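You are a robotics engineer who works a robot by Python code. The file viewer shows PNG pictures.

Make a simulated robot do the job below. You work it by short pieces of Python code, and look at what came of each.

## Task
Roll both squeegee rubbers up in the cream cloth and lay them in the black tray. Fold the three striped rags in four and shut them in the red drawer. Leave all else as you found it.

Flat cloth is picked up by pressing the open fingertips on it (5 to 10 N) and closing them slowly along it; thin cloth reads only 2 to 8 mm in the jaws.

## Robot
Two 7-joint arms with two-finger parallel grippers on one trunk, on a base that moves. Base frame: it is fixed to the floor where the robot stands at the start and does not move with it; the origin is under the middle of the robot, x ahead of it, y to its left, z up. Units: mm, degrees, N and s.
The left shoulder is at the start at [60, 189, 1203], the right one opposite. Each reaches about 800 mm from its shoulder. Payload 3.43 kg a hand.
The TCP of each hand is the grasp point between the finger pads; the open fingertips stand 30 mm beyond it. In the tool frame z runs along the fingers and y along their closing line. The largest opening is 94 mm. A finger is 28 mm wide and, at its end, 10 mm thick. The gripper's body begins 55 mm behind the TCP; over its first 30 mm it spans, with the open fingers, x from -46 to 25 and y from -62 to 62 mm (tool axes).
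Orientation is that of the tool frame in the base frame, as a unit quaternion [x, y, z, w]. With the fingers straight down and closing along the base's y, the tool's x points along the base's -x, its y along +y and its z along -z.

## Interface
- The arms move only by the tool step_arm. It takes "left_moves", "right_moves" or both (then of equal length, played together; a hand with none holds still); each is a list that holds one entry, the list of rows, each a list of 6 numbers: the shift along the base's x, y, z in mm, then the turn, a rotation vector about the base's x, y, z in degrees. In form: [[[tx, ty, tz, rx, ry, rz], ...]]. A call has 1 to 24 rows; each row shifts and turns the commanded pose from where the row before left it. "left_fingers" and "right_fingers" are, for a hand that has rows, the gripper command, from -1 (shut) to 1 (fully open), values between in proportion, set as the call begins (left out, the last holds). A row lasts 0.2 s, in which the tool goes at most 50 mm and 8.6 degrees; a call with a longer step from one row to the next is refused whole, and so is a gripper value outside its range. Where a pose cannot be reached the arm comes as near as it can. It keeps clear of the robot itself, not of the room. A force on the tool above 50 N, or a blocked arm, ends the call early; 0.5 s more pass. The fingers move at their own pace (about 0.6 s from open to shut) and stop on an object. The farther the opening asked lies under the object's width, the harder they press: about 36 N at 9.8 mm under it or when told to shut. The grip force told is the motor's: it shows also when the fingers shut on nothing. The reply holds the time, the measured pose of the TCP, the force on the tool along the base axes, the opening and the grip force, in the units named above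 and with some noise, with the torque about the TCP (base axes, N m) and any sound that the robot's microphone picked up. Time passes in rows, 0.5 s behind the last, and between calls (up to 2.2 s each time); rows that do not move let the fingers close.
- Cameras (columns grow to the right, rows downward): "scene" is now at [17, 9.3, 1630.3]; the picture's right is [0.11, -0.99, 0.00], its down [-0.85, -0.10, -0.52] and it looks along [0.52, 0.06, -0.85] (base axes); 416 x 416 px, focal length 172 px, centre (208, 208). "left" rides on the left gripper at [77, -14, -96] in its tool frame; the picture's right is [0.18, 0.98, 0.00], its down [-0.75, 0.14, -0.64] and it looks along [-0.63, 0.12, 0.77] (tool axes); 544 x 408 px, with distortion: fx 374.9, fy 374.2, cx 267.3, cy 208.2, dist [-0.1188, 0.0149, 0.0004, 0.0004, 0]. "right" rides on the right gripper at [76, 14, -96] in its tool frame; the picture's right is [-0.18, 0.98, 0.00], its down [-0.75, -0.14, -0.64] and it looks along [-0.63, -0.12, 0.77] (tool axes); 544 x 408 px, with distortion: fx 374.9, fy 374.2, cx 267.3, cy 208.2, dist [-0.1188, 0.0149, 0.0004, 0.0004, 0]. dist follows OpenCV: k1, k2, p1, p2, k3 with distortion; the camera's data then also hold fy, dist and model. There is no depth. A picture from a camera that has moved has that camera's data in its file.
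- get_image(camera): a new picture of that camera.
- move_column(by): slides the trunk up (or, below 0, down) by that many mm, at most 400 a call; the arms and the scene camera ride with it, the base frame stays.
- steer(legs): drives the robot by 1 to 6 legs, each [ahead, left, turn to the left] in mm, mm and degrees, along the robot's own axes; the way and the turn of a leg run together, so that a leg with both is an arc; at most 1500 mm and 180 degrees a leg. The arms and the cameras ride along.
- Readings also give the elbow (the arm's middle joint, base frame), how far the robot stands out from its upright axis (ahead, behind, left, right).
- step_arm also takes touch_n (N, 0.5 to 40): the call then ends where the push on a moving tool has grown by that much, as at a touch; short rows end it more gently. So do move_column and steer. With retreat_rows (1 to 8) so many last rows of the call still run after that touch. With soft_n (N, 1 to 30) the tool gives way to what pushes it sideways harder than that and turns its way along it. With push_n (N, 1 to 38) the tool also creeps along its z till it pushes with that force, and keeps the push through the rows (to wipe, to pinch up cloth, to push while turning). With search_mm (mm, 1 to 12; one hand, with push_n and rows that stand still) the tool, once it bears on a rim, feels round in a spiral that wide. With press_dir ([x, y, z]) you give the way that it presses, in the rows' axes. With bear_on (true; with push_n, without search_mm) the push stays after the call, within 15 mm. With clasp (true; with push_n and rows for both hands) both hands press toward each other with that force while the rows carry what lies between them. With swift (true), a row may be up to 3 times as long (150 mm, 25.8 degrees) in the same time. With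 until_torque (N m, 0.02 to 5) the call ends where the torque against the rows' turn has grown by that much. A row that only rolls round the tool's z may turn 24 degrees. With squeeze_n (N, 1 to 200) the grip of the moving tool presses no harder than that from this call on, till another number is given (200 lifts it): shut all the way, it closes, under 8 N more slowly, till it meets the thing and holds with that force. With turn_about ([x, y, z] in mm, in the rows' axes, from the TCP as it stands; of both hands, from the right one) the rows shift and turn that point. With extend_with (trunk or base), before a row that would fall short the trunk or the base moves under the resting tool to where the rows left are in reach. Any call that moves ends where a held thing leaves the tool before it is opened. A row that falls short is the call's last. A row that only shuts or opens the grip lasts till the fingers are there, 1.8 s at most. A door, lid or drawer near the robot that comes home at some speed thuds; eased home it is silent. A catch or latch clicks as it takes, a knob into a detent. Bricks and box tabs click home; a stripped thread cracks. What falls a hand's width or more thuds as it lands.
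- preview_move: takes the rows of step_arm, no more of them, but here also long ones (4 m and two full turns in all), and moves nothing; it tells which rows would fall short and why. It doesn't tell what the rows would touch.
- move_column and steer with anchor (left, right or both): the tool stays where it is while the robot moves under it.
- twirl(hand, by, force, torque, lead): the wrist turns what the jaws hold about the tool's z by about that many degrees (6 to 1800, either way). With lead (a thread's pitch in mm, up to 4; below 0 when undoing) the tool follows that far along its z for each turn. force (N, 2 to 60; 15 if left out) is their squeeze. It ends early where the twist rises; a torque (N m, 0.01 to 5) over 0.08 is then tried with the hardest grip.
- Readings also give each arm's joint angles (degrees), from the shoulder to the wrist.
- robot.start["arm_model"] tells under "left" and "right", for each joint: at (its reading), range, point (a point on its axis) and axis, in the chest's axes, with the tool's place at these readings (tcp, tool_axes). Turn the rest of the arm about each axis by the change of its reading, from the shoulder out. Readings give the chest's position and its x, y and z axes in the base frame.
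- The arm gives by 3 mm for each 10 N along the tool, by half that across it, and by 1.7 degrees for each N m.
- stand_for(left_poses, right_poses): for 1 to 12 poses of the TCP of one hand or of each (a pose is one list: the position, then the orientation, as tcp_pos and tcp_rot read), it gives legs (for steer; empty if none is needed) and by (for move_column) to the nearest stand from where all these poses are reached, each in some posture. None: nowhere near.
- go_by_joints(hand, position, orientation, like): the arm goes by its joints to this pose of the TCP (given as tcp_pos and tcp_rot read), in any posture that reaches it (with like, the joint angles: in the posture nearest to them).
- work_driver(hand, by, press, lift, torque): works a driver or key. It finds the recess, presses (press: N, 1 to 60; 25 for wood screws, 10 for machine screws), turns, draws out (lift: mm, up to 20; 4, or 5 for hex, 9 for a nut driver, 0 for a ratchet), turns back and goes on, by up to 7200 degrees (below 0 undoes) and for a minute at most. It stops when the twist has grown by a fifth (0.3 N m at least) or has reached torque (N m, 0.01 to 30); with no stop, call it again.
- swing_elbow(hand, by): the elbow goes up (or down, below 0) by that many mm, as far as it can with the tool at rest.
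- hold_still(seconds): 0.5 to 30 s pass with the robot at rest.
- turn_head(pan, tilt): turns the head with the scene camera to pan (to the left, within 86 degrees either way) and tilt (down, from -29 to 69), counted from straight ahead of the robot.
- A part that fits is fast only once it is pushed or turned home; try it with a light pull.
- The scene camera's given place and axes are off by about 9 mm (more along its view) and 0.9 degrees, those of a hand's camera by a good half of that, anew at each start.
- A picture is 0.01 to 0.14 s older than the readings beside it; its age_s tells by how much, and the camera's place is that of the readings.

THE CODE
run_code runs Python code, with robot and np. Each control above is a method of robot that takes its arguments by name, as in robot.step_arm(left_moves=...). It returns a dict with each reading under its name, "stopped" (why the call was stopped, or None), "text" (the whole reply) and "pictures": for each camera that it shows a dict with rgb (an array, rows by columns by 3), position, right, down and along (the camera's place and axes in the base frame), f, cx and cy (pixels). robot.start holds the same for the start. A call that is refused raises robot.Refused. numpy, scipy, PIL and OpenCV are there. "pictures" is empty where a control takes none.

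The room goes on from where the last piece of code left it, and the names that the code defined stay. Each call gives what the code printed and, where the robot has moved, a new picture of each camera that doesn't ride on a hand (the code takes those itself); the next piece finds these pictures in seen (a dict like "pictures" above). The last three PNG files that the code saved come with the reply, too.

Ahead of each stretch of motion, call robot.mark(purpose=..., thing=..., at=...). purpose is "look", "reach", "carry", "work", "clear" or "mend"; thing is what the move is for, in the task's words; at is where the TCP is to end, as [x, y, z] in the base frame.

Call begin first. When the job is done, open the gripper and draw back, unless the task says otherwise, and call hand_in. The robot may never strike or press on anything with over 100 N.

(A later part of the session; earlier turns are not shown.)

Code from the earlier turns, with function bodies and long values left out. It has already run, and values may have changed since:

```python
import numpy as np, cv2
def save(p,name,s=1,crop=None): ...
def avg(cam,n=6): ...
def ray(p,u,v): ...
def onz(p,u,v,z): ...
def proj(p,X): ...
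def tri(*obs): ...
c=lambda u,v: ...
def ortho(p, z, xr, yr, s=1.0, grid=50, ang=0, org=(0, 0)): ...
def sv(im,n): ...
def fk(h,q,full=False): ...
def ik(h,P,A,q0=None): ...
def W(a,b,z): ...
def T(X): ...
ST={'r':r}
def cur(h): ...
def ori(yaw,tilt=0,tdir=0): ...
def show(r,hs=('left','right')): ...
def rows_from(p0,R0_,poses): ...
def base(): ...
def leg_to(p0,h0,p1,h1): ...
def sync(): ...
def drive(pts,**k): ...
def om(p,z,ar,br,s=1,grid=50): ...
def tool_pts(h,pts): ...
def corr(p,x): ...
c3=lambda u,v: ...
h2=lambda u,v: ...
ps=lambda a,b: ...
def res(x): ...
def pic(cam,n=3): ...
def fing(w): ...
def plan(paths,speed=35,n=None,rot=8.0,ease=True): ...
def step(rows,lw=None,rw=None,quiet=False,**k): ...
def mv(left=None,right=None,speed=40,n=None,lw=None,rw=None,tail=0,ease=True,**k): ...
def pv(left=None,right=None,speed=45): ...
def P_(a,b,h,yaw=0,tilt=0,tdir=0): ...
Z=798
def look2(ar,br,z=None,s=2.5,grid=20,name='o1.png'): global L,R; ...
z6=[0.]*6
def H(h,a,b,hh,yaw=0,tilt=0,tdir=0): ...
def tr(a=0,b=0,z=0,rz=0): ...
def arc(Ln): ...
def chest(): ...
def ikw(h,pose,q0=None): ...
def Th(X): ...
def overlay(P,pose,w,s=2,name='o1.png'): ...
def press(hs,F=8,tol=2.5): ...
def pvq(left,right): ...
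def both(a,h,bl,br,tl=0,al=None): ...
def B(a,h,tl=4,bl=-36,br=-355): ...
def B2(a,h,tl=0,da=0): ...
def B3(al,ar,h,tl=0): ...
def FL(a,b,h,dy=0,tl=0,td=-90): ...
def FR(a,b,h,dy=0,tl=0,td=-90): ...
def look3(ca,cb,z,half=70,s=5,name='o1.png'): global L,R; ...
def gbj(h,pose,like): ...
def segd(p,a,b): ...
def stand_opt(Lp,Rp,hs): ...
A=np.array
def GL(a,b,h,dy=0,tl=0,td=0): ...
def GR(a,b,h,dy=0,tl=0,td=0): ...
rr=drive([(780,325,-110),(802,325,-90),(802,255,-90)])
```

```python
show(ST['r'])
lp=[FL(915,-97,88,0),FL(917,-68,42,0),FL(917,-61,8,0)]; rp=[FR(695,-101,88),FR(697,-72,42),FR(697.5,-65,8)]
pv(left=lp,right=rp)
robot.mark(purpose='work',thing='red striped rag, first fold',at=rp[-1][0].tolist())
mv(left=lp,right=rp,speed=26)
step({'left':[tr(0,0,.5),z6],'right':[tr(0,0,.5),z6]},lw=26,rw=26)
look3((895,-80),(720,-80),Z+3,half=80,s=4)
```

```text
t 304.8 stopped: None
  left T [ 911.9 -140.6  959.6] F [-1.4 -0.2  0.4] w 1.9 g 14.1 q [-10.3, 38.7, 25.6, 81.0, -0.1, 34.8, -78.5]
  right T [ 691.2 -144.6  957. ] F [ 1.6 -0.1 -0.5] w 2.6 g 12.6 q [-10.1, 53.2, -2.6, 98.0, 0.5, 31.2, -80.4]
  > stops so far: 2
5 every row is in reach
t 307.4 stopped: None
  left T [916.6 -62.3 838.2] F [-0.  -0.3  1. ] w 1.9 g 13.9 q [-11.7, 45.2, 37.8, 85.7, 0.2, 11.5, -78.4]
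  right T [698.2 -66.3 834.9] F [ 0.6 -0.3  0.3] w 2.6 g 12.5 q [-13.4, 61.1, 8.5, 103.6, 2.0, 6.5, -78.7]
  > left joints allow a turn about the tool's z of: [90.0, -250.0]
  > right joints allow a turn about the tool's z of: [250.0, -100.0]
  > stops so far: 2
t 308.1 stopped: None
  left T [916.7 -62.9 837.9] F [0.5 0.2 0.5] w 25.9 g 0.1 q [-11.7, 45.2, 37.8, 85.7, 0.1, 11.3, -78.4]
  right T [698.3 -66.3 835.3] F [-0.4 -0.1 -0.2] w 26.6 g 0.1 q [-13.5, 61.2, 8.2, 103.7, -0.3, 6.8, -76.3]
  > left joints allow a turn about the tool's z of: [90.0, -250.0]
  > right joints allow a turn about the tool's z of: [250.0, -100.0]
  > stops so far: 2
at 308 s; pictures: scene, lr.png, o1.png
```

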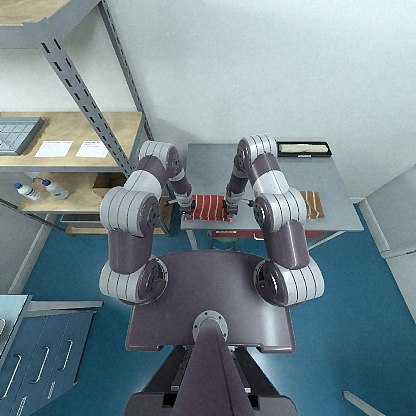

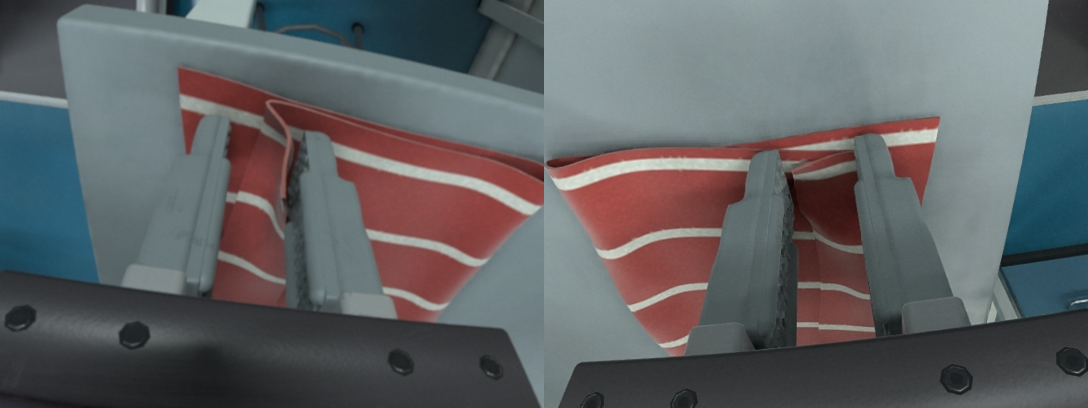

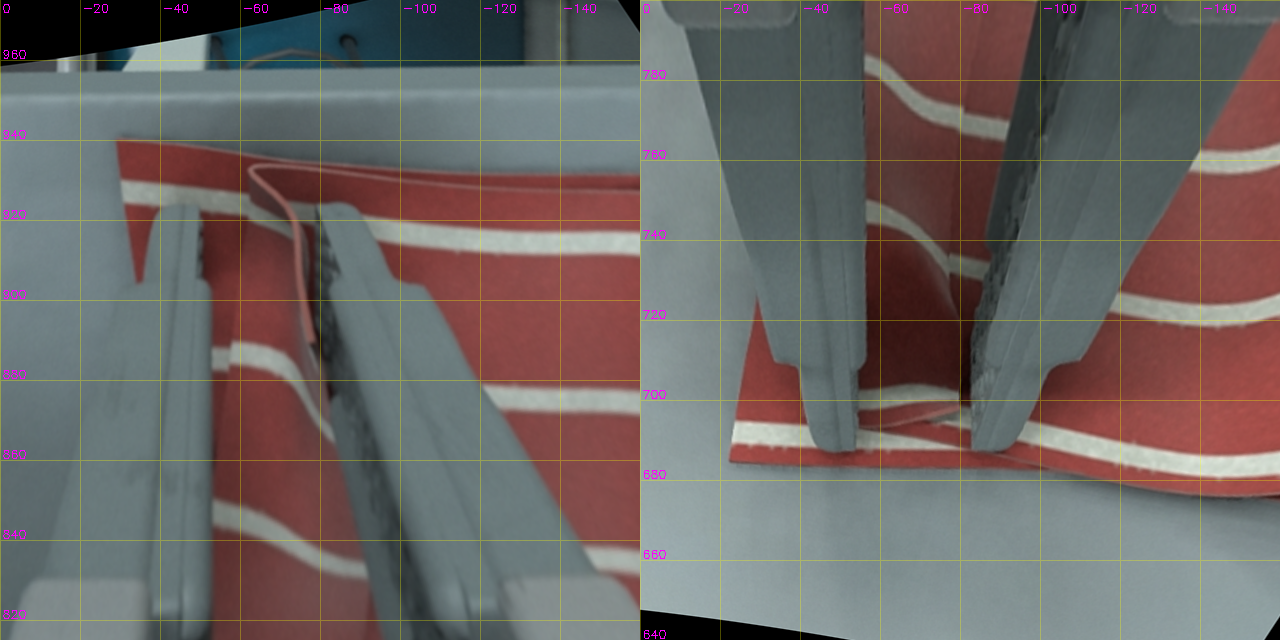

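```python
robot.mark(purpose='work',thing='red striped rag, smooth the hem',at=W(712,-68,Z+34).tolist())
mv(left=[FL(915,-62,40,0,2,90),FL(905,-92,42,0,4,90)],right=[FR(699,-66,40,0,2,90),FR(710,-90,42,0,4,90)],speed=25)
look3((895,-80),(720,-80),Z+3,half=80,s=4)
```

```text
t 309.5 stopped: None
  left T [905.8 -93.5 873.1] F [0.3 0.2 0.5] w 25.9 g 0.0 q [-12.0, 45.7, 31.7, 81.3, 1.8, 25.1, -79.5]
  right T [709.6 -92.4 870.3] F [-0.   0.1 -0.4] w 26.6 g 0.1 q [-13.8, 60.0, 4.1, 98.6, 2.5, 21.1, -78.2]
  > left joints allow a turn about the tool's z of: [90.0, -250.0]
  > right joints allow a turn about the tool's z of: [250.0, -90.0]
  > stops so far: 2
at 310 s; pictures: scene, lr.png, o1.png
```

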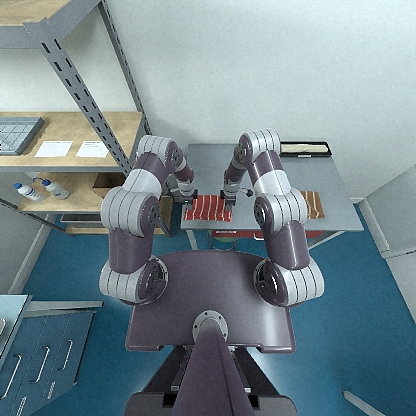

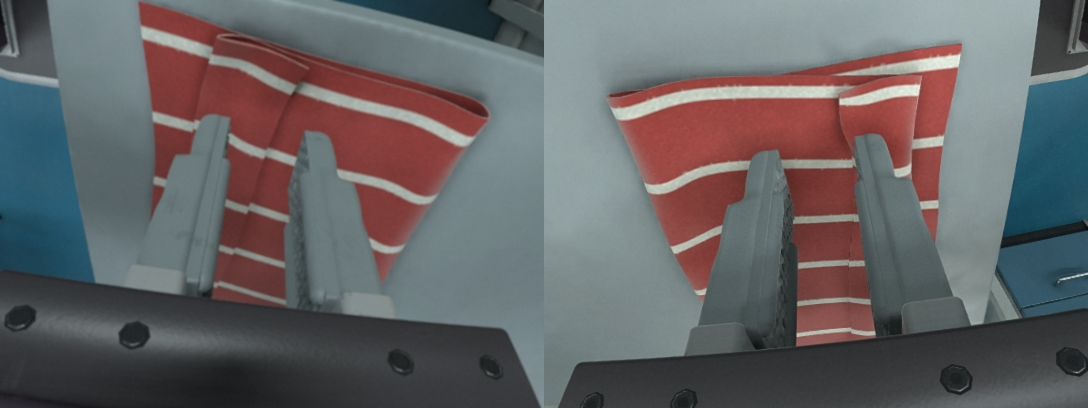

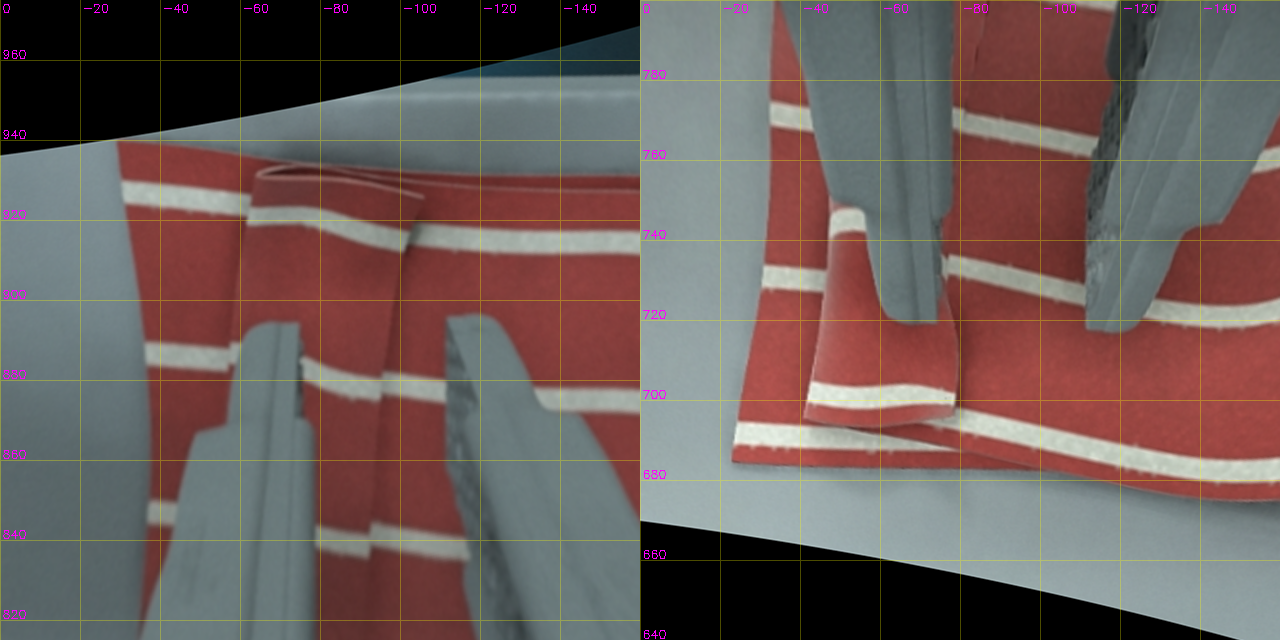

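```python
mv(left=[FL(903,-115,22,0,3,90),FL(903,-116,1.0,0,3,90)],right=[FR(713,-97,22,0,3,90),FR(713,-97,1.4,0,3,90)],speed=18,lw=6,rw=6,tail=1)
press(['left','right'],F=5,tol=2.8)
rows=[tr(0,14,.6),tr(0,15,.8),tr(0,9,.8),z6]
step({'left':rows,'right':rows},lw=86,rw=86)
look3((895,-60),(720,-60),Z+3,half=80,s=4)
```

```text
t 311.3 stopped: None
  left T [ 902.7 -118.3  833.4] F [ 0.2 -0.1  5.4] w 6.2 g 0.2 q [-11.8, 55.7, 29.3, 72.1, 1.1, 25.7, -79.0]
  right T [712.9 -98.5 831.2] F [-0.6  0.3  4.4] w 5.8 g 0.0 q [-14.1, 66.3, 5.0, 93.2, 2.0, 18.3, -78.0]
  > left joints allow a turn about the tool's z of: [90.0, -250.0]
  > right joints allow a turn about the tool's z of: [250.0, -90.0]
  > stops so far: 2
t 312.4 stopped: None
  left T [902.3 -81.4 834.9] F [ 0.6 -1.1  5.7] w 86.6 g 0.3 q [-13.0, 49.7, 34.3, 79.9, 1.8, 18.4, -78.7]
  right T [713.  -61.4 833.1] F [-0.3 -1.1  2.9] w 86.1 g 0.0 q [-15.7, 61.8, 8.8, 101.0, 2.7, 10.9, -77.1]
  > left joints allow a turn about the tool's z of: [90.0, -250.0]
  > right joints allow a turn about the tool's z of: [250.0, -90.0]
  > stops so far: 2
at 312 s; pictures: scene, lr.png, o1.png
```

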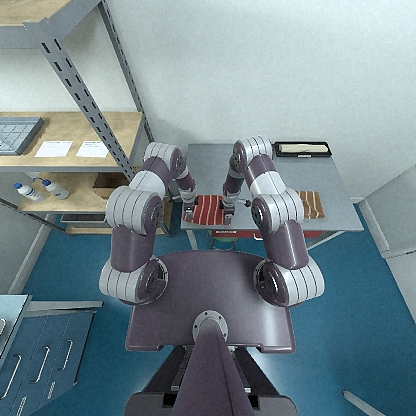

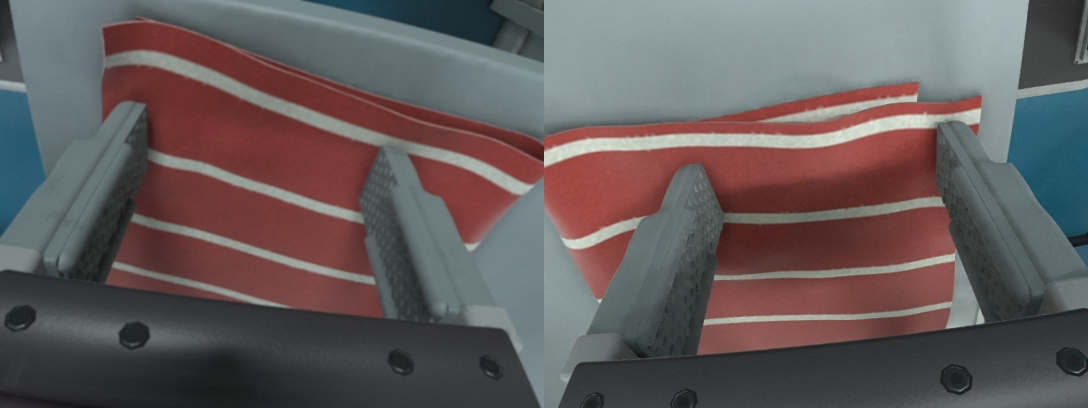

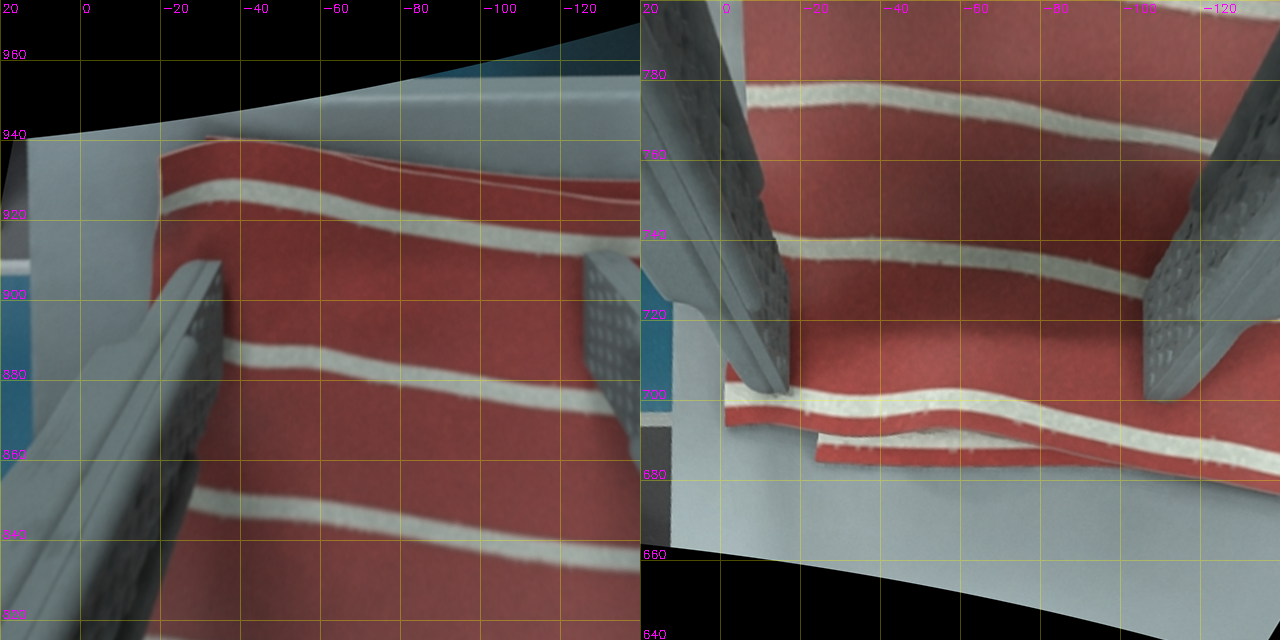

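```python
robot.mark(purpose='clear',thing='red striped rag',at=W(710,-95,Z+135).tolist())
mv(left=[FL(902,-82,32,0,3,90),FL(890,-100,105,20)],right=[FR(713,-62,32,0,3,90),FR(710,-100,105,20)],speed=40)
S=pic('scene',4); sv(om(S,Z+2,(640,980),(-280,50),2.5,20),'o2.png')
def stand_opt(Lp,Rp,hs,lowmin=12):
    best=[]
    for hd in hs:
        f=np.array([np.cos(np.radians(hd)),np.sin(np.radians(hd))]); l=np.array([-f[1],f[0]])
        bb=None
        for a in range(300,900,10):
            for b in range(200,520,5):
                c=np.array([a,b]); low=min((c+190*f+s*190*l)[1] for s in (1,-1))-30
                if low<lowmin: continue
                sl,sr=c+60*f+189*l,c+60*f-189*l
                rl=[np.linalg.norm(p-sl) for p in Lp]; rr=[np.linalg.norm(p-sr) for p in Rp]
                m=min(min(rl+rr)-325,548-max(rl+rr))
                if m<-30: continue
                el=min(np.linalg.norm((sl+.62*(p-sl))-(sr+.62*(q-sr))) for p,q in zip(Lp,Rp))
                d=min(min(segd(p,sr,q),segd(q,sl,p)) for p,q in zip(Lp,Rp))
                sc=min(m,el-200,d-80)
                if bb is None or sc>bb[0]: bb=(round(sc),hd,a,b,round(m),round(el),round(d),round(low))
        best.append(bb)
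    return best
for x in stand_opt([A([700,-42]),A([810,-42]),A([935,-48])],[A([692,-165]),A([810,-165]),A([925,-168])],range(-55,-24,5),lowmin=0): print(x)
```

```text
t 313.9 stopped: None
  left T [890.  -98.6 934.3] F [0.5 0.1 0.2] w 86.4 g 0.1 q [-14.2, 35.5, 30.7, 87.4, 1.0, 26.7, -56.9]
  right T [709.5 -98.8 931.4] F [-0.3  0.5 -0.4] w 86.1 g 0.0 q [-13.9, 49.2, 4.8, 104.0, 0.5, 22.4, -96.4]
  > left joints allow a turn about the tool's z of: [110.0, -230.0]
  > right joints allow a turn about the tool's z of: [270.0, -70.0]
  > stops so far: 2
(-2, -55, 590, 295, 0, 198, 79, 0)
(-1, -50, 580, 300, 6, 201, 79, 2)
(2, -45, 560, 300, 6, 205, 82, 1)
(4, -40, 540, 300, 7, 208, 84, 2)
(6, -35, 520, 295, 9, 211, 86, 0)
(4, -30, 520, 290, 5, 213, 84, 0)
(-7, -25, 530, 290, -7, 215, 79, 8)
at 314 s; pictures: scene, o2.png
```

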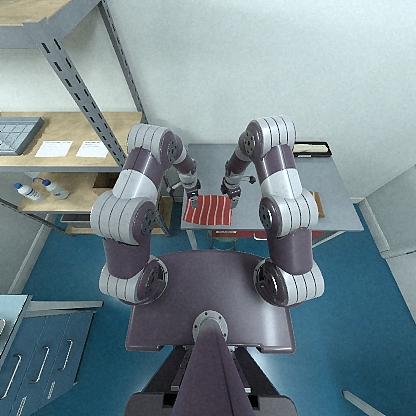

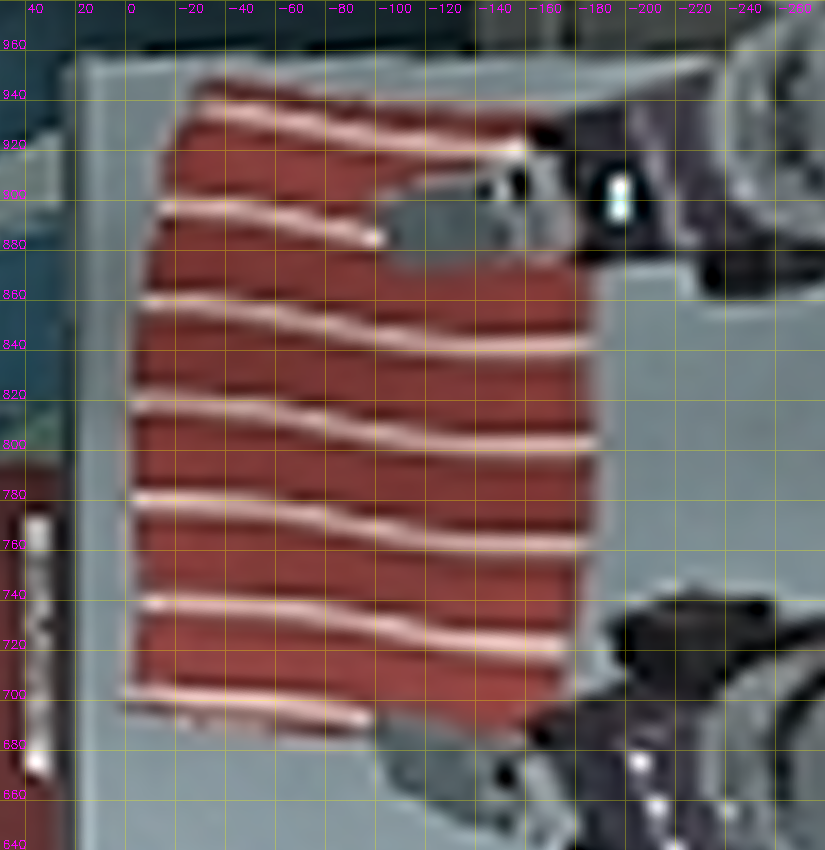

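```python
robot.mark(purpose='reach',thing='right end of the red striped rag',at=W(695,-160,Z+32).tolist())
rr=drive([(630,352,-52),(535,303,-38)])
def KL(a,b,h,dy=0,tl=0,td=0): return H('left',a,b,h,-90+dy,tl,td)
def KR(a,b,h,dy=0,tl=0,td=0): return H('right',a,b,h,90+dy,tl,td)
if not rr['stopped']:
    lp=[KL(800,10,95,-8),KL(704,-40,42,-2)]; rp=[KR(750,-130,95,-8),KR(694,-158,42,-2)]
    pv(left=lp+[KL(704,-40,0,-2,3,0)],right=rp+[KR(694,-158,0,-2,3,0)])
    mv(left=lp,right=rp,speed=40,lw=42,rw=42)
    look3((720,-50),(710,-150),Z+3)
```

```text
t 317.4 stopped: None
  left T [938.   89.2 934.3] F [0.3 0.5 0.3] w 86.4 g 0.0 q [-14.1, 35.6, 30.7, 87.3, 1.1, 26.8, -57.0]
  right T [824.2 -51.1 931.5] F [-0.   0.1 -0.2] w 86.1 g 0.2 q [-13.9, 49.2, 4.7, 103.9, 0.5, 22.5, -96.3]
  > stops so far: 2
base [536.7 305.8   0. ] -39.4
9 every row is in reach
t 321.2 stopped: None
  left T [704.2 -39.7 872.6] F [0.2 0.4 0.4] w 41.3 g 0.1 q [-50.0, 52.8, 26.6, 71.2, 0.1, 29.5, -3.0]
  right T [ 694.1 -157.4  870.4] F [-0.4 -0.1 -0.3] w 41.0 g 0.0 q [10.6, 53.0, 11.7, 106.0, 0.5, 9.4, -138.3]
  > left joints allow a turn about the tool's z of: [170.0, -170.0]
  > right joints allow a turn about the tool's z of: [310.0, -30.0]
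  > stops so far: 2
at 321 s; pictures: scene, lr.png, o1.png
```

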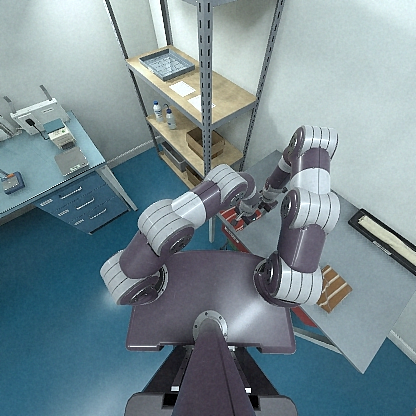

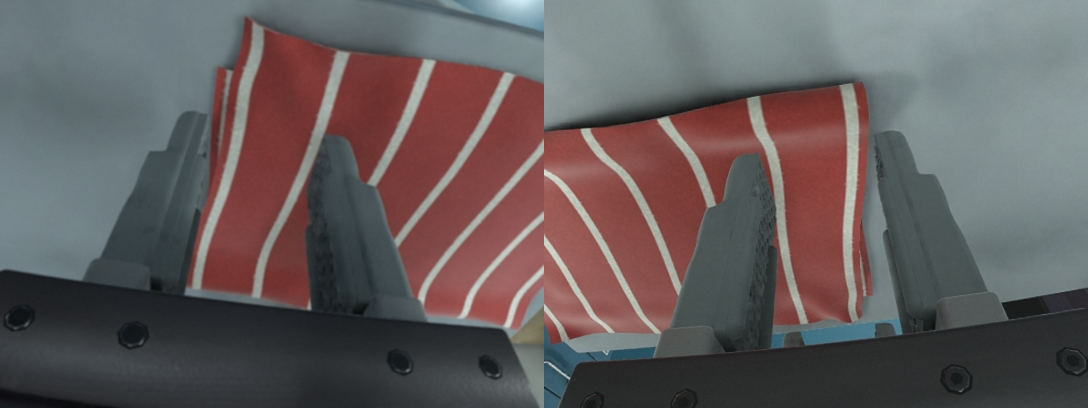

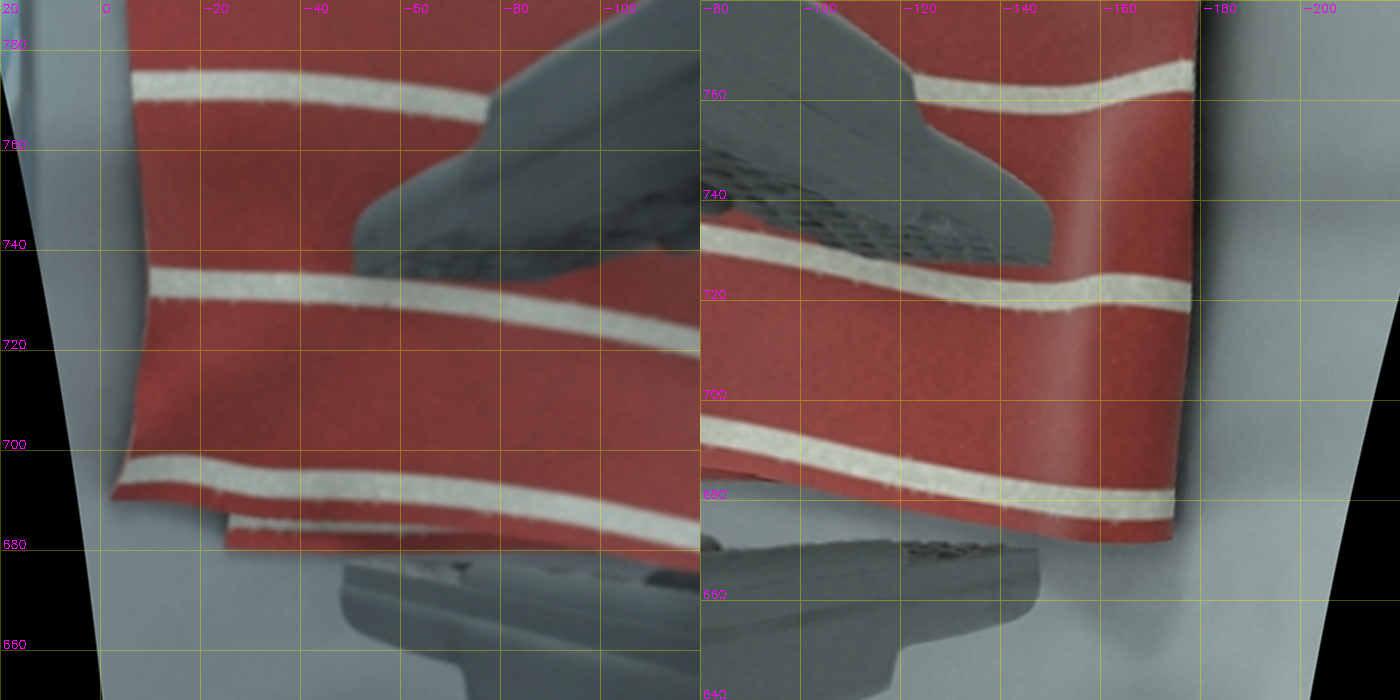

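```python
print(cur('left'),cur('right'))
print(base())
```

```text
(array([858.7, 574.4, 872.6]), Rotation.from_matrix(array([[-0.4,  0.9, -0. ],
                            [ 0.9,  0.4,  0. ],
                            [ 0. , -0. , -1. ]]))) (array([898.1, 463. , 870.4]), Rotation.from_matrix(array([[ 0.4, -0.9, -0. ],
                            [-0.9, -0.4,  0. ],
                            [-0. , -0. , -1. ]])))
(array([563.4, 819.8,   0. ]), -14.9)
at 321 s; pictures: none, as the robot has not moved
```

```python
look3((690,-40),(690,-150),Z+2,half=70,s=4)
S=pic('scene',2); sv(cv2.resize(S['rgb'],None,fx=2.4,fy=2.4,interpolation=cv2.INTER_CUBIC),'s.png')
show(ST['r'])
```

```text
t 321.2 stopped: None
  left T [704.2 -39.7 872.6] F [0.2 0.4 0.4] w 41.3 g 0.1 q [-50.0, 52.8, 26.6, 71.2, 0.1, 29.5, -3.0]
  right T [ 694.1 -157.4  870.4] F [-0.4 -0.1 -0.3] w 41.0 g 0.0 q [10.6, 53.0, 11.7, 106.0, 0.5, 9.4, -138.3]
  > left joints allow a turn about the tool's z of: [170.0, -170.0]
  > right joints allow a turn about the tool's z of: [310.0, -30.0]
  > stops so far: 2
at 321 s; pictures: lr.png, o1.png, s.png
```

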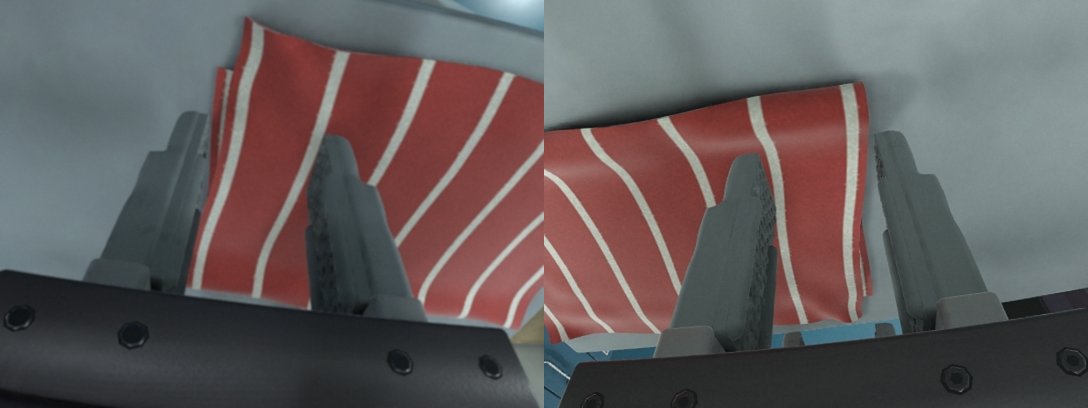

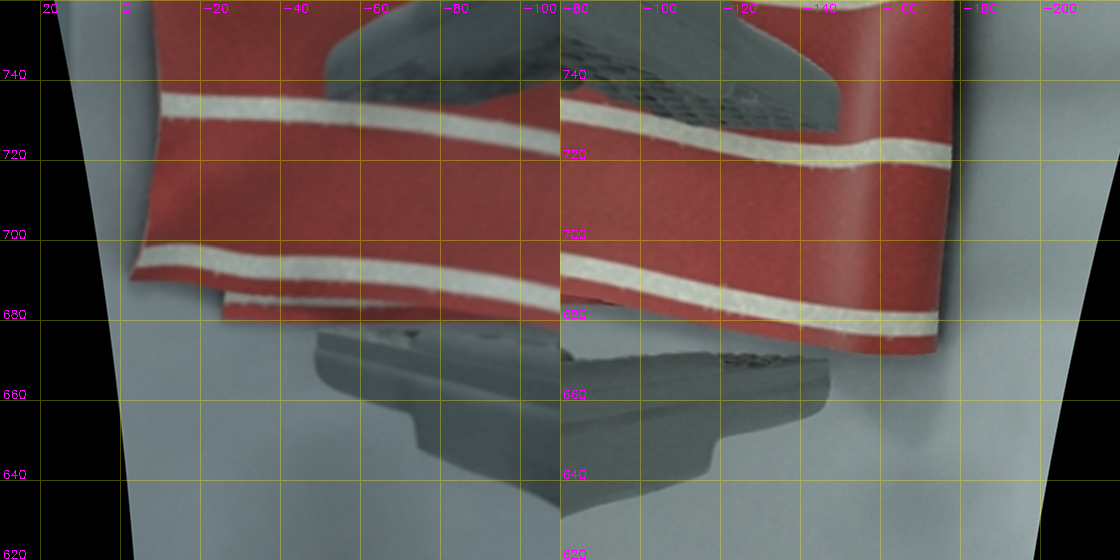

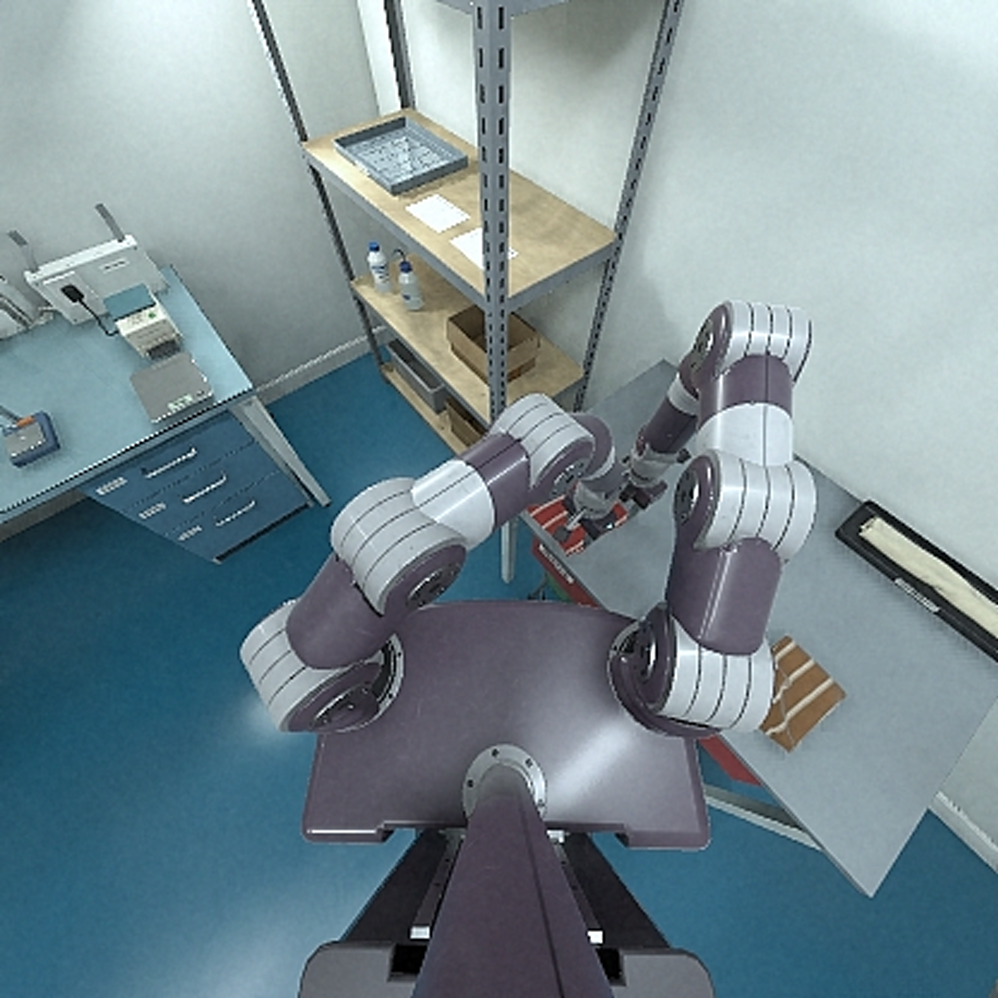

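```python
pl=KL(698,-42,-1,-1,3,0); pr=KR(690,-160,-1,-3,3,0)
robot.mark(purpose='reach',thing='red striped rag',at=pl[0].tolist())
mv(left=[KL(698,-42,15,-1,3,0),pl],right=[KR(690,-160,15,-3,3,0),pr],speed=14,tail=1)
press(['left','right'])
look3((690,-40),(690,-150),Z+2,half=70,s=4)
```

```text
t 322.5 stopped: None
  left T [695.9 -41.3 831.9] F [ 2.  -0.4  4.4] w 41.0 g 0.1 q [-52.4, 59.9, 26.6, 66.1, -6.4, 27.3, 6.5]
  right T [ 688.  -160.6  830.4] F [ 0.5 -2.6 13.8] w 40.6 g 0.0 q [12.8, 53.3, 24.7, 95.7, 26.5, 4.6, -165.4]
  > left joints allow a turn about the tool's z of: [180.0, -160.0]
  > right joints allow a turn about the tool's z of: [360.0, -20.0]
  > stops so far: 2
t 323.0 stopped: None
  left T [696.2 -41.4 831.7] F [-0.4  3.   8.8] w 41.3 g 0.0 q [-52.2, 60.0, 26.4, 66.1, -5.8, 27.5, 5.8]
  right T [ 688.  -160.6  830.4] F [ 2.3 -1.8  7.3] w 40.6 g 0.0 q [12.8, 53.3, 24.4, 95.9, 26.3, 4.7, -165.2]
  > left joints allow a turn about the tool's z of: [180.0, -160.0]
  > right joints allow a turn about the tool's z of: [360.0, -20.0]
  > stops so far: 2
at 323 s; pictures: scene, lr.png, o1.png
```

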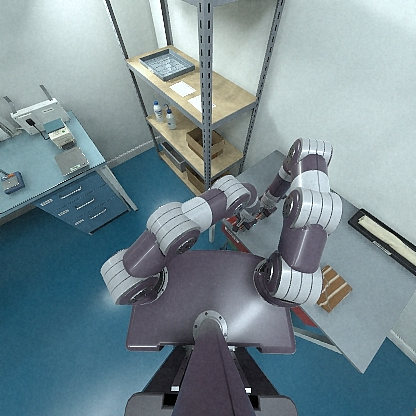

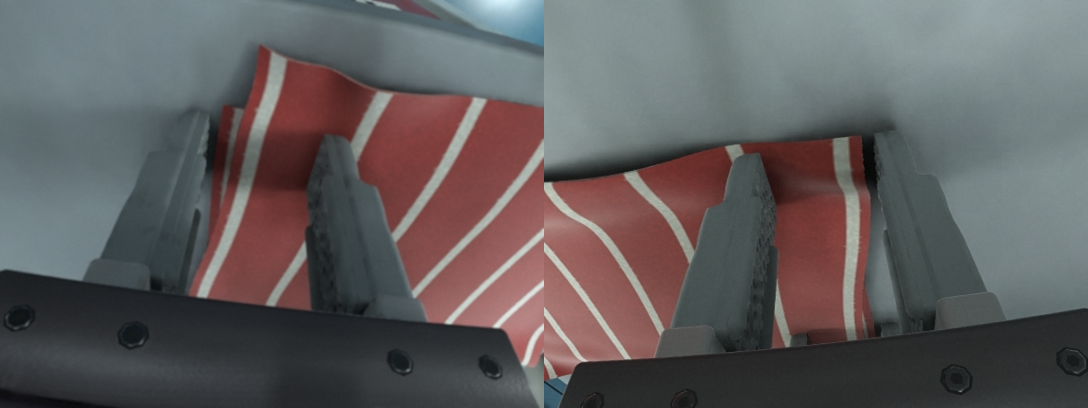

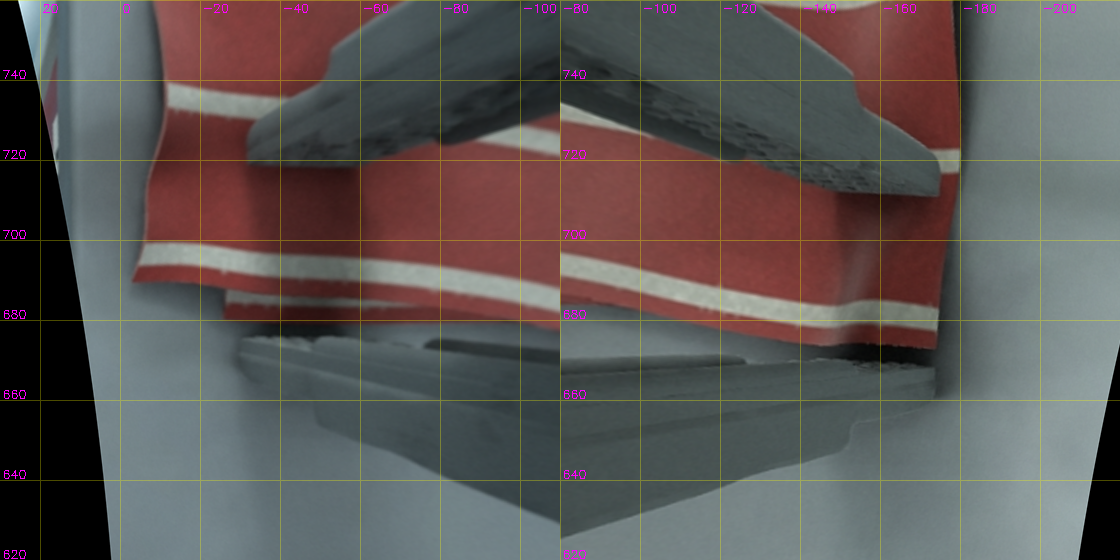

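```python
robot.mark(purpose='work',thing='red striped rag',at=cur('left')[0].tolist())
step({'left':[z6]*6,'right':[z6]*6},lw=0,rw=0,squeeze_n=7)
look3((690,-40),(690,-150),Z+2,half=70,s=4)
```

```text
t 327.0 stopped: None
  left T [695.8 -43.2 832. ] F [ 0.6 -0.1 10. ] w 8.8 g 5.4 q [-52.6, 60.1, 26.3, 65.7, -7.5, 27.8, 7.6]
  right T [ 688.8 -160.3  830.4] F [ 0.6 -0.5  5.7] w 8.2 g 4.8 q [12.8, 52.8, 25.5, 95.1, 27.3, 4.9, -166.1]
  > left joints allow a turn about the tool's z of: [180.0, -160.0]
  > right joints allow a turn about the tool's z of: [360.0, -20.0]
  > stops so far: 2
at 327 s; pictures: scene, lr.png, o1.png
```

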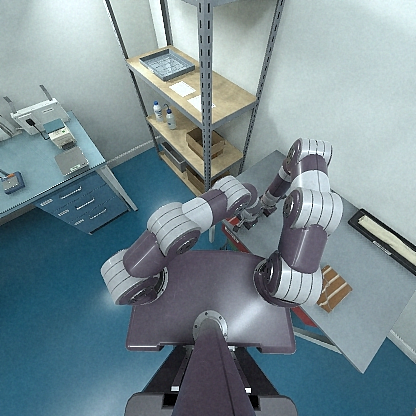

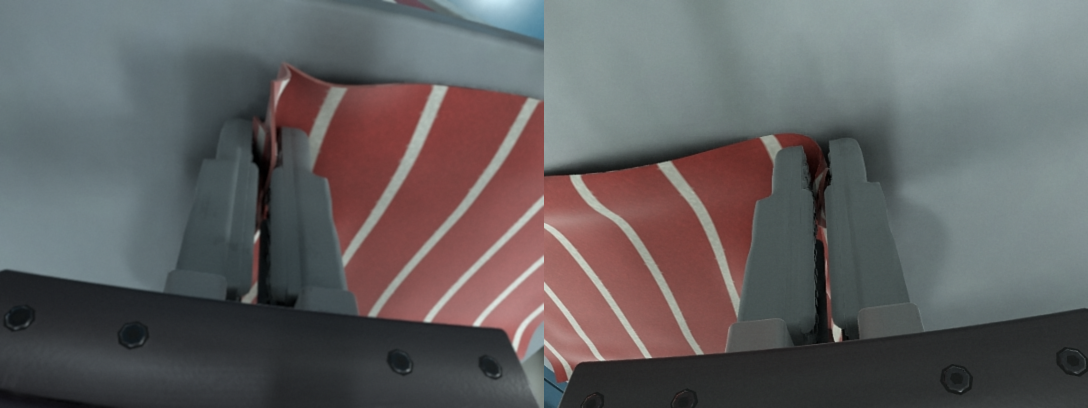

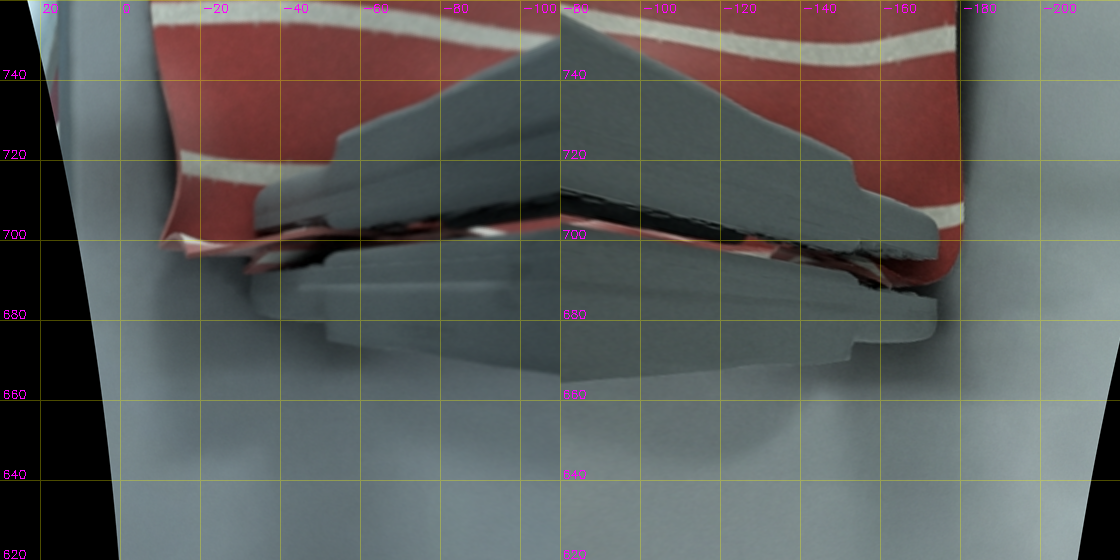

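```python
def arcK(f,ac,b,r,angs,dy,h0=2,tl=3):
    return [f(ac-r*np.cos(np.radians(t)),b,h0+r*np.sin(np.radians(t)),dy,tl,0) for t in angs]
angs=[12,30,50,70,90,110,130,143]
wl=arcK(KL,790,-43,91,angs,-1,tl=2); wr=arcK(KR,781,-160,90,angs,-3,tl=2)
pv(left=wl+[KL(883,-43,11,-1,0,0),KL(938,-43,12,-1,0,0)],right=wr+[KR(873,-160,11,-3,0,0),KR(928,-160,12,-3,0,0)])
robot.mark(purpose='work',thing='red striped rag',at=wl[-1][0].tolist())
mv(left=wl,right=wr,speed=22,squeeze_n=15)
look3((890,-50),(890,-150),Z+2,half=80,s=3.5)
```

```text
9 every row is in reach
t 329.9 stopped: None
  left T [862.1 -41.3 883.4] F [0.3 0.4 0.4] w 3.4 g 15.5 q [-31.8, 56.5, 22.6, 65.4, -3.0, 35.0, -17.5]
  right T [ 851.5 -159.4  882.3] F [-0.4 -0.4 -0.5] w 3.4 g 15.9 q [-3.3, 61.9, 9.3, 76.9, 2.0, 30.2, -125.0]
  > left joints allow a turn about the tool's z of: [150.0, -190.0]
  > right joints allow a turn about the tool's z of: [290.0, -40.0]
  > stops so far: 2
at 330 s; pictures: scene, lr.png, o1.png
```

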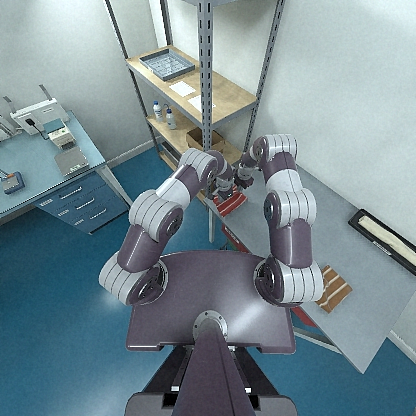

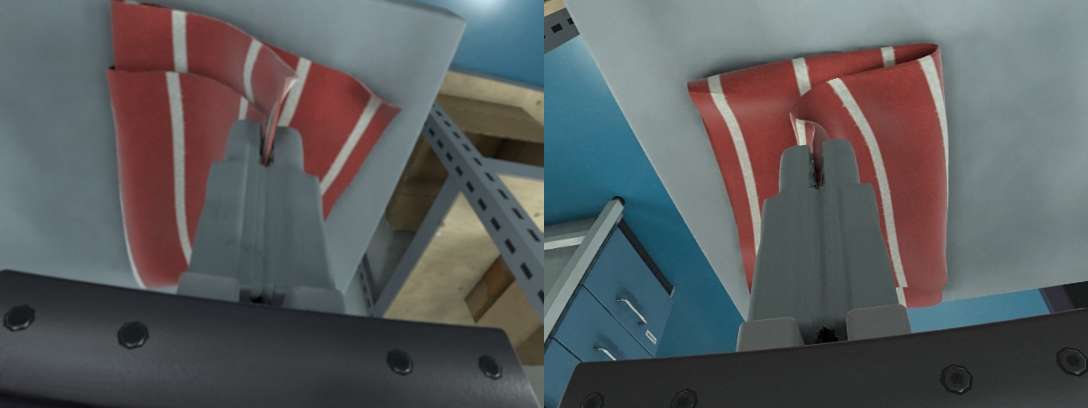

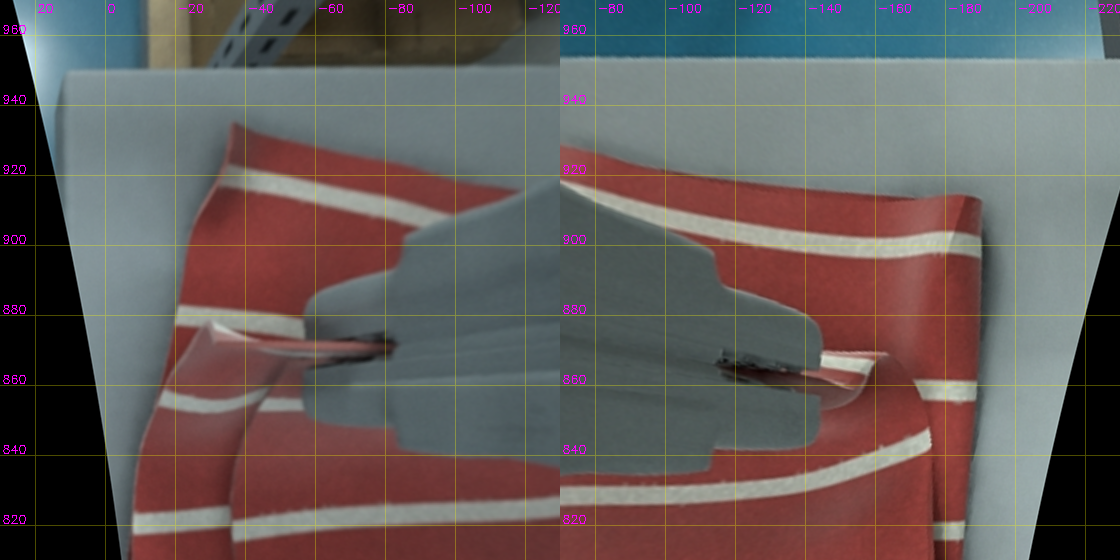

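```python
pl=KL(889,-55,11,-7,0,0); pr=KR(874,-172,11,-7,0,0)
robot.mark(purpose='work',thing='red striped rag',at=pl[0].tolist())
mv(left=[KL(881,-50,33,-4,1,0),pl],right=[KR(868,-167,33,-5,1,0),pr],speed=18)
look3((870,-50),(870,-150),Z+4,half=90,s=3)
```

```text
t 331.2 stopped: None
  left T [888.9 -55.5 841.8] F [ 0.7 -0.8  0.9] w 3.4 g 16.0 q [-28.7, 68.9, 18.1, 54.3, -0.2, 38.6, -28.8]
  right T [ 874.3 -172.3  840.8] F [-0.4  0.3  5. ] w 3.5 g 16.2 q [-3.9, 74.7, 5.4, 62.7, 0.4, 37.1, -118.3]
  > left joints allow a turn about the tool's z of: [140.0, -200.0]
  > right joints allow a turn about the tool's z of: [290.0, -50.0]
  > stops so far: 2
at 331 s; pictures: scene, lr.png, o1.png
```

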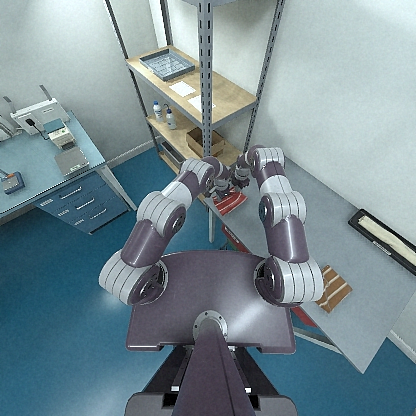

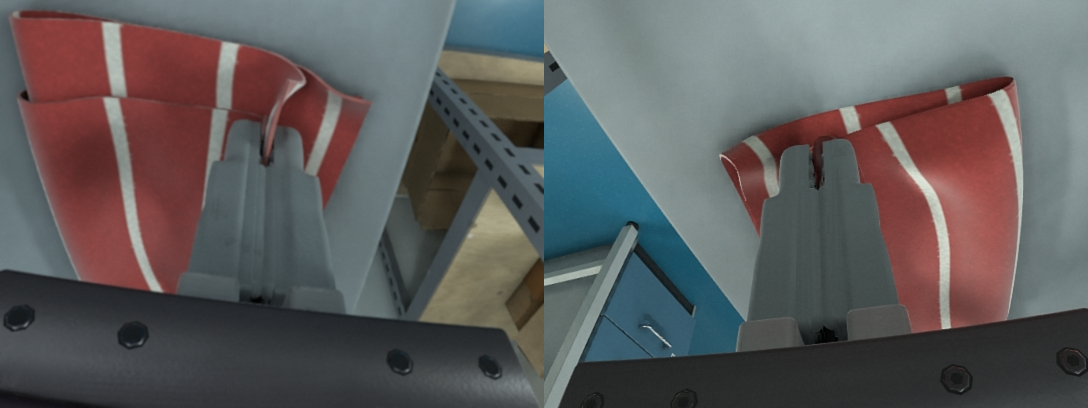

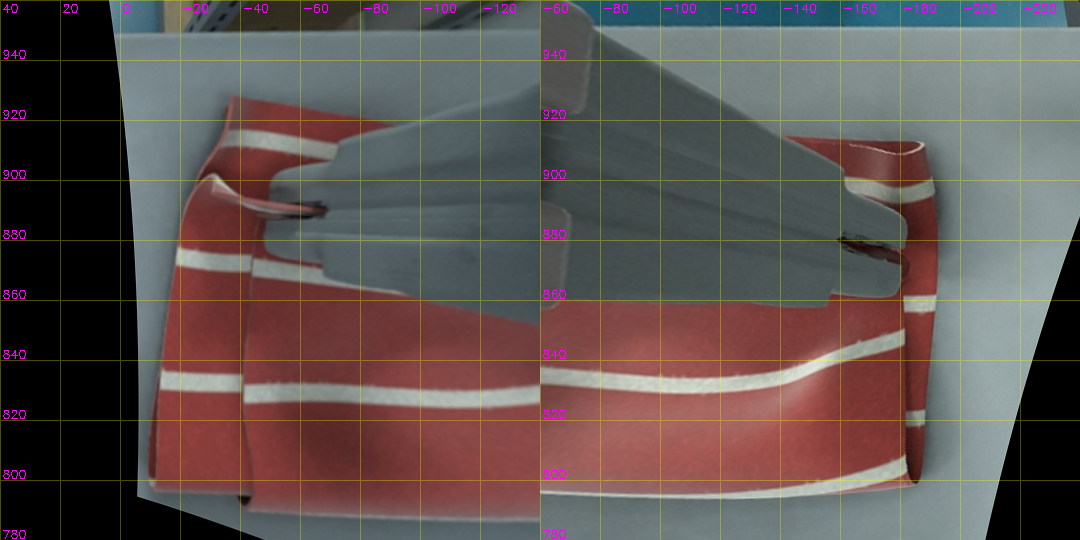

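```python
robot.mark(purpose='work',thing='red striped rag',at=KL(942,-62,12,-7)[0].tolist())
d=np.array([np.cos(np.radians(-7)),np.sin(np.radians(-7))])
rl=[tr(2*d[0],2*d[1],1)]+[tr(6*d[0],6*d[1],0)]+[tr(9*d[0],9*d[1],0)]*5
rr_=[tr(2*d[0],2*d[1],3)]+[tr(6*d[0],6*d[1],0)]+[tr(9*d[0],9*d[1],0)]*5
step({'left':rl,'right':rr_},lw=34,rw=34,squeeze_n=200)
look3((880,-50),(880,-150),Z+4,half=90,s=3)
```

```text
t 333.2 stopped: None
  left T [941.1 -61.2 842.3] F [0.3 0.3 0.5] w 34.2 g 0.0 q [-23.8, 76.2, 12.4, 45.8, -0.2, 45.6, -33.7]
  right T [ 926.7 -179.1  841.3] F [-0.4 -0.  -0.2] w 33.6 g 0.0 q [-6.5, 88.5, -3.1, 42.9, 0.3, 51.7, -115.6]
  > left joints allow a turn about the tool's z of: [130.0, -200.0]
  > right joints allow a turn about the tool's z of: [280.0, -50.0]
  > stops so far: 2
at 333 s; pictures: scene, lr.png, o1.png
```

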